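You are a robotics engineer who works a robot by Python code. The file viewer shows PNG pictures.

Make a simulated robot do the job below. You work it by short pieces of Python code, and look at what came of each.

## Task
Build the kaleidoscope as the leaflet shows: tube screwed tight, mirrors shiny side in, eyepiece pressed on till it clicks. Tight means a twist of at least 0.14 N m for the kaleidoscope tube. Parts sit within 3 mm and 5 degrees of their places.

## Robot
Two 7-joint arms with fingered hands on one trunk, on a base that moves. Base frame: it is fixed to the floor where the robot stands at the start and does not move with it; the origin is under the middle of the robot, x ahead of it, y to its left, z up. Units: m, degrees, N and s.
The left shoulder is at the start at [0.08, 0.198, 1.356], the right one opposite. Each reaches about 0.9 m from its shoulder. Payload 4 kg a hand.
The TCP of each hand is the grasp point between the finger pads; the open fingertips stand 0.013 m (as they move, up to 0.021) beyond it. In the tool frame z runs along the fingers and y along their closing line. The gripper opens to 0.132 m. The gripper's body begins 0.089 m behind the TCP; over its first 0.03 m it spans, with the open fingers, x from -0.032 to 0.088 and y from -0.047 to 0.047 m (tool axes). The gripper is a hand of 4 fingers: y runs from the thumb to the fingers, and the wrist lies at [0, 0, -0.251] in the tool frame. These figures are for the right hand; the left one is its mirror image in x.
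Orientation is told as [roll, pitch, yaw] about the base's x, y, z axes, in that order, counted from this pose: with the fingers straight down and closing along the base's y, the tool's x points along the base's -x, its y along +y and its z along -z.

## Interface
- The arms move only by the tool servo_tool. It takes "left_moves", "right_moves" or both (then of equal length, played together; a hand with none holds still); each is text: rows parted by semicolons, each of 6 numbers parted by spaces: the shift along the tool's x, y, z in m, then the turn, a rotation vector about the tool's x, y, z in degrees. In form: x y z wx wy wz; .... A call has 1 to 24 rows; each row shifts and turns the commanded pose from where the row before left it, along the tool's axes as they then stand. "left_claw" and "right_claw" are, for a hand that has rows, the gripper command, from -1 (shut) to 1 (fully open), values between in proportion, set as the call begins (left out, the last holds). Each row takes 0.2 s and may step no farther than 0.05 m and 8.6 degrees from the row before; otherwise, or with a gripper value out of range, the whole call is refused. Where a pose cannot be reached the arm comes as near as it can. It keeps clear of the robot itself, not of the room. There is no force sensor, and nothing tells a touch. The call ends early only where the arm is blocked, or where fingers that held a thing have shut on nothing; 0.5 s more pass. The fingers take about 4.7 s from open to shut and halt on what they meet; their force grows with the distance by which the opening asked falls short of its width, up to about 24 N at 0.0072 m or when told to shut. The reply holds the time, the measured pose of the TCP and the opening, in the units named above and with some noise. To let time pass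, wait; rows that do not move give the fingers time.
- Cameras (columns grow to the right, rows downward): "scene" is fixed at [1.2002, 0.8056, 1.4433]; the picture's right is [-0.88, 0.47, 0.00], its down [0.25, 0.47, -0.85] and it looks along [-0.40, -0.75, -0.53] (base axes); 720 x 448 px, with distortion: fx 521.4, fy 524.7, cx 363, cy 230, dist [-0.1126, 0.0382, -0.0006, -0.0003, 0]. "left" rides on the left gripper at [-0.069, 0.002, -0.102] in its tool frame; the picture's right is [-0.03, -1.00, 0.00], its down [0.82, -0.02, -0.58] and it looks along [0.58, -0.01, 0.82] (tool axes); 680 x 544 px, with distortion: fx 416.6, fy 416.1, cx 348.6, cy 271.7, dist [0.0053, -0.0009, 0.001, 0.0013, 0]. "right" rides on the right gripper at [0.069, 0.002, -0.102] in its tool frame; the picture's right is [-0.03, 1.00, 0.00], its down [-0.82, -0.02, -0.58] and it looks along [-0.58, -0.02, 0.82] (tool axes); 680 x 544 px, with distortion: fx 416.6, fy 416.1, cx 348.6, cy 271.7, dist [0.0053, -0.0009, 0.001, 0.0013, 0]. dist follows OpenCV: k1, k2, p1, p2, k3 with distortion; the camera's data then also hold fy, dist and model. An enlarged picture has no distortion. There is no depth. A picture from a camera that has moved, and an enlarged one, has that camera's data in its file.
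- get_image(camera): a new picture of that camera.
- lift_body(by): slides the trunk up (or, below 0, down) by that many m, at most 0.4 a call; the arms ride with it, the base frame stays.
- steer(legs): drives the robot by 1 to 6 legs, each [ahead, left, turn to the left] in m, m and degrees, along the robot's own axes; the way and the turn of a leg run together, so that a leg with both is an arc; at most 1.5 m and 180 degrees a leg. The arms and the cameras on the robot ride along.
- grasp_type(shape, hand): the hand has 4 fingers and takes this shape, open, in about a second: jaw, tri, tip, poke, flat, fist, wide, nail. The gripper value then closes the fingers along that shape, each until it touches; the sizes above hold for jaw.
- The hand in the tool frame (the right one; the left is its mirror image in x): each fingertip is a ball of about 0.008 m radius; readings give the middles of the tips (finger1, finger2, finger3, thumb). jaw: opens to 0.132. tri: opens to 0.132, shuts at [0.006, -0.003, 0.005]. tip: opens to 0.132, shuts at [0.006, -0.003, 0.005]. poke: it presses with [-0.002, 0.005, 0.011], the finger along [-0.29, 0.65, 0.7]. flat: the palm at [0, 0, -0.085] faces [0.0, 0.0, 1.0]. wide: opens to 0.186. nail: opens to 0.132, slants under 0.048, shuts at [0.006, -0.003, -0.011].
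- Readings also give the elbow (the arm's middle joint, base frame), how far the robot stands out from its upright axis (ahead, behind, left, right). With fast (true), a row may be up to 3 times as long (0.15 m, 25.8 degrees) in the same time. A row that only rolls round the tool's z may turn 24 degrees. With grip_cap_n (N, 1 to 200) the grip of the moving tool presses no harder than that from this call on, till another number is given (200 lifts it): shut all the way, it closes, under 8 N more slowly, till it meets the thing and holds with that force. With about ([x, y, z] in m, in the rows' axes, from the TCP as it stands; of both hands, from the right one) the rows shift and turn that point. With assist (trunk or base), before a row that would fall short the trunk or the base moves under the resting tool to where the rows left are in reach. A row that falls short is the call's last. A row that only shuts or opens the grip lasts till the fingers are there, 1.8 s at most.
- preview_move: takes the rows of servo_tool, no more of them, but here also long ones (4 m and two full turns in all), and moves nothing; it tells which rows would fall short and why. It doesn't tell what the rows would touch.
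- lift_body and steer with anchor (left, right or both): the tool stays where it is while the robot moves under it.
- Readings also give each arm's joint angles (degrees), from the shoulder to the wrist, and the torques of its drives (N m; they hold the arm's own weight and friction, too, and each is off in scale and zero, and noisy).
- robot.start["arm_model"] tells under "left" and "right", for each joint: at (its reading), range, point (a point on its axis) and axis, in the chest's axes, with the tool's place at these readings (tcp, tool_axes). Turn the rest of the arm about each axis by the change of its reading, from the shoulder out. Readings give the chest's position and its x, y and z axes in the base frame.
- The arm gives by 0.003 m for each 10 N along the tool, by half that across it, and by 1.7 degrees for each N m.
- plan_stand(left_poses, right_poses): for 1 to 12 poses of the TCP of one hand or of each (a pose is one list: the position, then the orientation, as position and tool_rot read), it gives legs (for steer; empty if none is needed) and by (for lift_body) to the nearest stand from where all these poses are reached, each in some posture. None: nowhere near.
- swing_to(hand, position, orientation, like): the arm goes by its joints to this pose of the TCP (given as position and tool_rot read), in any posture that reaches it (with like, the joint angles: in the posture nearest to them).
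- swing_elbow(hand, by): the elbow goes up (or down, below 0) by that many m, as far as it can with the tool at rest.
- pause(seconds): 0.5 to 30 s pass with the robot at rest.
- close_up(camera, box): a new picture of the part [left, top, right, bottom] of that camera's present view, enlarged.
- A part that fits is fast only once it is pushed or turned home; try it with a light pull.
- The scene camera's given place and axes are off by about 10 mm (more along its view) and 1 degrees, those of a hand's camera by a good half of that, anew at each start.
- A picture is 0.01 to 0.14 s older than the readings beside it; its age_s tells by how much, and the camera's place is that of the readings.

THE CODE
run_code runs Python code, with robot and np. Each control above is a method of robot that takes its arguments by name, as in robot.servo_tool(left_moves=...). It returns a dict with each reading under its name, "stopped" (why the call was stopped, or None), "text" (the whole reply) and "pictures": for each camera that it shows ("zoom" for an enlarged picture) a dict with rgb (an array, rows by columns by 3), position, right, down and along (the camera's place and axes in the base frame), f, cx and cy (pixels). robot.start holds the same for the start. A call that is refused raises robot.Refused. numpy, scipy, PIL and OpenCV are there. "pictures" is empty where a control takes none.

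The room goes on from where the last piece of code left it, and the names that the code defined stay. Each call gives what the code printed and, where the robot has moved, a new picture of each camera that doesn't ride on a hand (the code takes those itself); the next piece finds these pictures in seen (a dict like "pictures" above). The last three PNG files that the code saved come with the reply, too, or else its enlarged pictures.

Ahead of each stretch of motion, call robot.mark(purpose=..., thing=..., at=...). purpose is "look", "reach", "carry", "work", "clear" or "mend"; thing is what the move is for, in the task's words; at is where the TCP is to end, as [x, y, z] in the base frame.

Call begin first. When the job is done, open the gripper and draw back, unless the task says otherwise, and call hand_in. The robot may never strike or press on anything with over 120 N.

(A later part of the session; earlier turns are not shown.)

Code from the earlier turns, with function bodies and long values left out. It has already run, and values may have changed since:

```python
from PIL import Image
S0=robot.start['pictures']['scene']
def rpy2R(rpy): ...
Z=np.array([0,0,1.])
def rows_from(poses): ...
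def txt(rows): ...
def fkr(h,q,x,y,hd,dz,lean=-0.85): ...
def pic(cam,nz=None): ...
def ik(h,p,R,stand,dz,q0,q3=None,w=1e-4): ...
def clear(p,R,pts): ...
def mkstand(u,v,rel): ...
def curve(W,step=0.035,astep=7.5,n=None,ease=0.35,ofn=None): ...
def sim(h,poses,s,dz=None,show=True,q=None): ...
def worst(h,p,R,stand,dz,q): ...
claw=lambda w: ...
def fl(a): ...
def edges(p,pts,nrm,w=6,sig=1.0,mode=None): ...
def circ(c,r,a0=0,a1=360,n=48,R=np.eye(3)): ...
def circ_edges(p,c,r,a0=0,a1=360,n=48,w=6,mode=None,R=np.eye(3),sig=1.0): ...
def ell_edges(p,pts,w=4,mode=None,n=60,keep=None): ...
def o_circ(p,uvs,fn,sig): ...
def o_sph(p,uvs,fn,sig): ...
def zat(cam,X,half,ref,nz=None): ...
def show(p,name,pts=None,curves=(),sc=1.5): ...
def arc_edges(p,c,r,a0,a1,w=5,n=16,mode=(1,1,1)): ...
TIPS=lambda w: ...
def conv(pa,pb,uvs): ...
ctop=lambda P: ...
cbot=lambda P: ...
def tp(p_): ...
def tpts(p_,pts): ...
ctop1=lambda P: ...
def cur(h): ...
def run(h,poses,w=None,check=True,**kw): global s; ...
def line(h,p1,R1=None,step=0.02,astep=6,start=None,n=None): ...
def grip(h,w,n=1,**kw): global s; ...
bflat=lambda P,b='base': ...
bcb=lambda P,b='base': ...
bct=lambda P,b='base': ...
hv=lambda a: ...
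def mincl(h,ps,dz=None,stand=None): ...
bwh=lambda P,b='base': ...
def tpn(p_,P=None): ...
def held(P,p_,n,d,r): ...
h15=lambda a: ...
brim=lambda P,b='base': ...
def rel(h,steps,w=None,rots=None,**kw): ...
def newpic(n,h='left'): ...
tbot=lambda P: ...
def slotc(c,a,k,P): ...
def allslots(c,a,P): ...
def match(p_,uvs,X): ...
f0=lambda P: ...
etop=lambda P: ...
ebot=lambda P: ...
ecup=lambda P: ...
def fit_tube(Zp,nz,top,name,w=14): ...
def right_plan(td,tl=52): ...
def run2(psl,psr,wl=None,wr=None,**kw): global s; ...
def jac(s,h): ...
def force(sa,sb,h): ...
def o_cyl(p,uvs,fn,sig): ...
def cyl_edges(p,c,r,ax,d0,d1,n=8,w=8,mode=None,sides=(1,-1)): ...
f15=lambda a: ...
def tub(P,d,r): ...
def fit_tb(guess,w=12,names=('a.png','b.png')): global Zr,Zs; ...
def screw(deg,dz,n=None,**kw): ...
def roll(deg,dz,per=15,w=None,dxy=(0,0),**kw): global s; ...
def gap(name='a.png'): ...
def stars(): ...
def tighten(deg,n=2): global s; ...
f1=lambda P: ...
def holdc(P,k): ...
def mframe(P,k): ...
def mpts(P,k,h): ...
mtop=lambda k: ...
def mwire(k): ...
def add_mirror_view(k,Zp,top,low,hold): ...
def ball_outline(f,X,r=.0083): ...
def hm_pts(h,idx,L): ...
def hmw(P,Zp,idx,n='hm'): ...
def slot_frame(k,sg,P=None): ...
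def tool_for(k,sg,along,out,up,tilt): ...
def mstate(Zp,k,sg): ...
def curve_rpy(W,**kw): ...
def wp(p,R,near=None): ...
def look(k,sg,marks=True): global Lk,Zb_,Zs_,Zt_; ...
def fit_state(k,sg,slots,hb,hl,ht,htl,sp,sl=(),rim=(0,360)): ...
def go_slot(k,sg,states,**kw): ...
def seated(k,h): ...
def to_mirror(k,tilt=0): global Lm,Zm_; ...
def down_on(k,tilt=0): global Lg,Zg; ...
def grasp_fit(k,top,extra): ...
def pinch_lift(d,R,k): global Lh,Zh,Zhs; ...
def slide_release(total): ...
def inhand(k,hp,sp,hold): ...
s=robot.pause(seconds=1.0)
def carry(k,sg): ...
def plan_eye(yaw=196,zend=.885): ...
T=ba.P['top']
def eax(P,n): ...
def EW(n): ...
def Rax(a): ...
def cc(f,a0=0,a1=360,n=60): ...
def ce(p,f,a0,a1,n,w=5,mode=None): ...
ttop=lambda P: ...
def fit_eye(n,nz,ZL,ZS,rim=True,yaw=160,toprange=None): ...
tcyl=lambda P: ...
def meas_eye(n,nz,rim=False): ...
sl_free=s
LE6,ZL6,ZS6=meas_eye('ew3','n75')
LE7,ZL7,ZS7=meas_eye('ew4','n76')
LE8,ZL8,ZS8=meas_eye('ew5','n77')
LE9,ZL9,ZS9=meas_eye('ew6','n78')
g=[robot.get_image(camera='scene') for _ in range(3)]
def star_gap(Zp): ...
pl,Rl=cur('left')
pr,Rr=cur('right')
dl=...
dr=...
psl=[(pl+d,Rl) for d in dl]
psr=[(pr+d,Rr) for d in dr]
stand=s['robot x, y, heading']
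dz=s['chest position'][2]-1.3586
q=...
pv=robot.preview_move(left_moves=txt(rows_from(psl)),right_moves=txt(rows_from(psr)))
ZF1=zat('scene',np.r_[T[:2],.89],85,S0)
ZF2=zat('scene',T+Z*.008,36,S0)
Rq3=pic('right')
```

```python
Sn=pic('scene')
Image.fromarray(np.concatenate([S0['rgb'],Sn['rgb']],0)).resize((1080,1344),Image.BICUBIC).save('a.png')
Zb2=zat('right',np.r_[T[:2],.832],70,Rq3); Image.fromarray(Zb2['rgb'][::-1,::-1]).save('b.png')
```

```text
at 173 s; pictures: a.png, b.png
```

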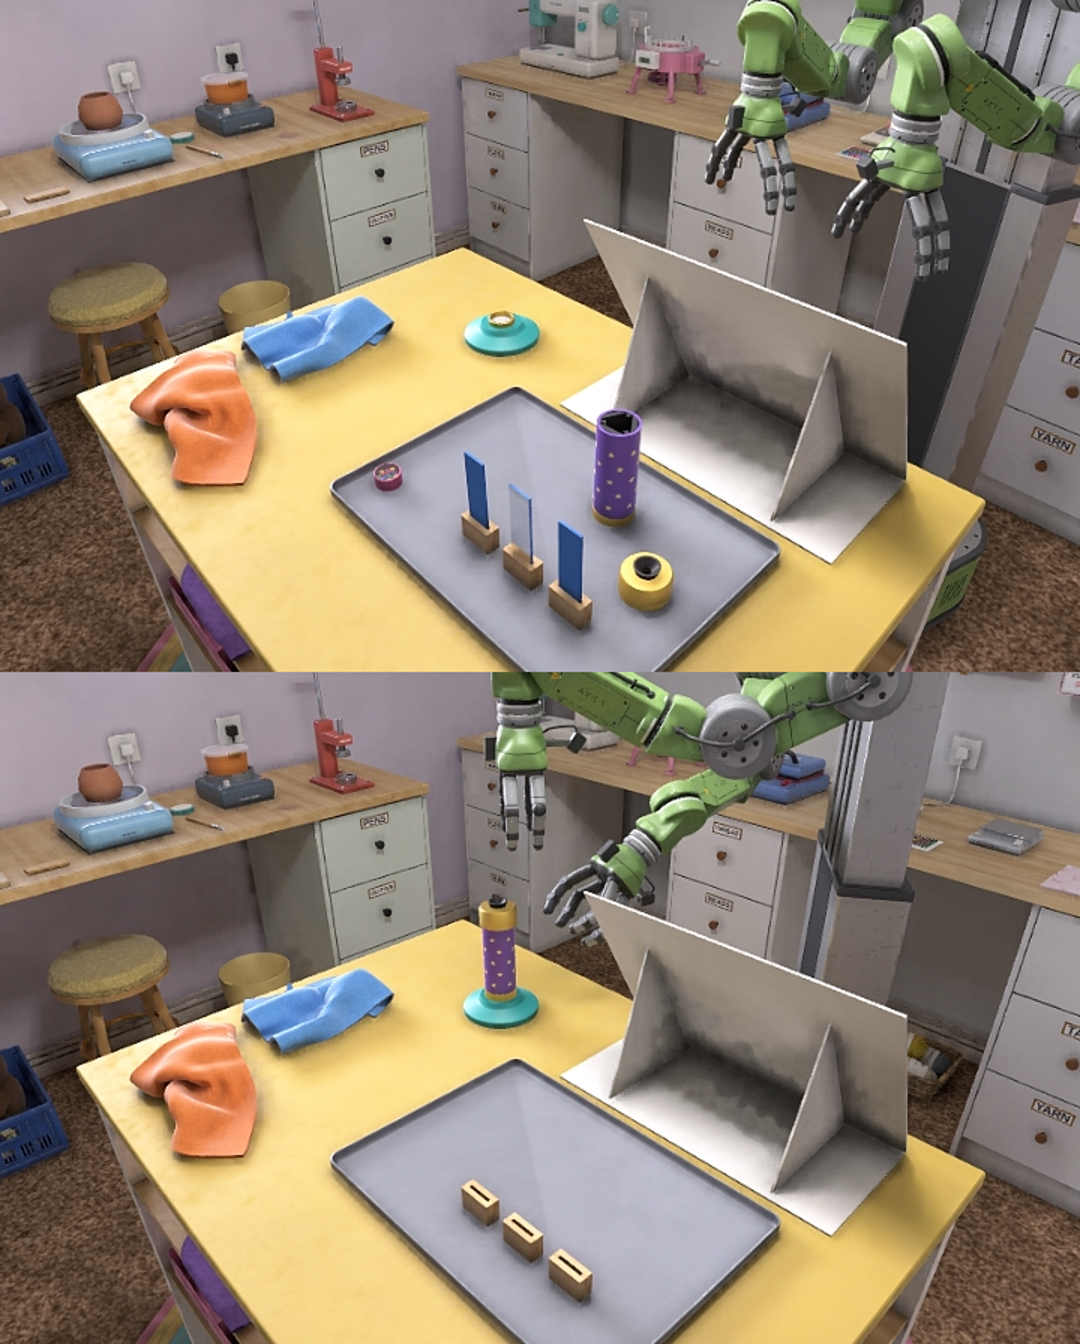

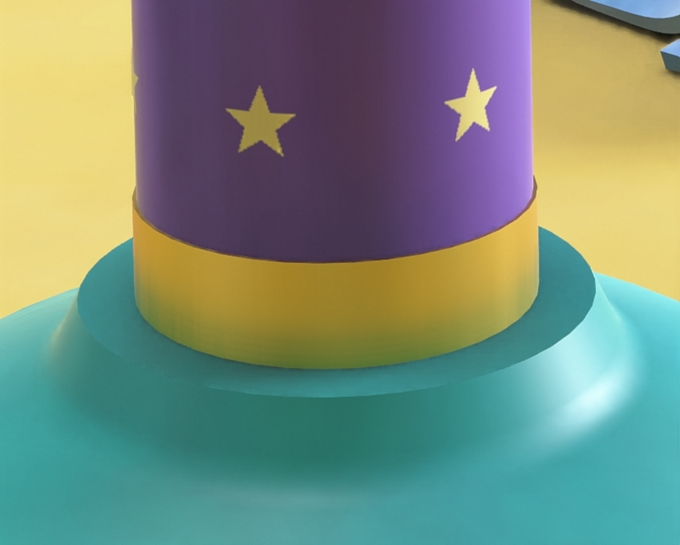

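Request:
hand_in()

```text
Handed in.
```

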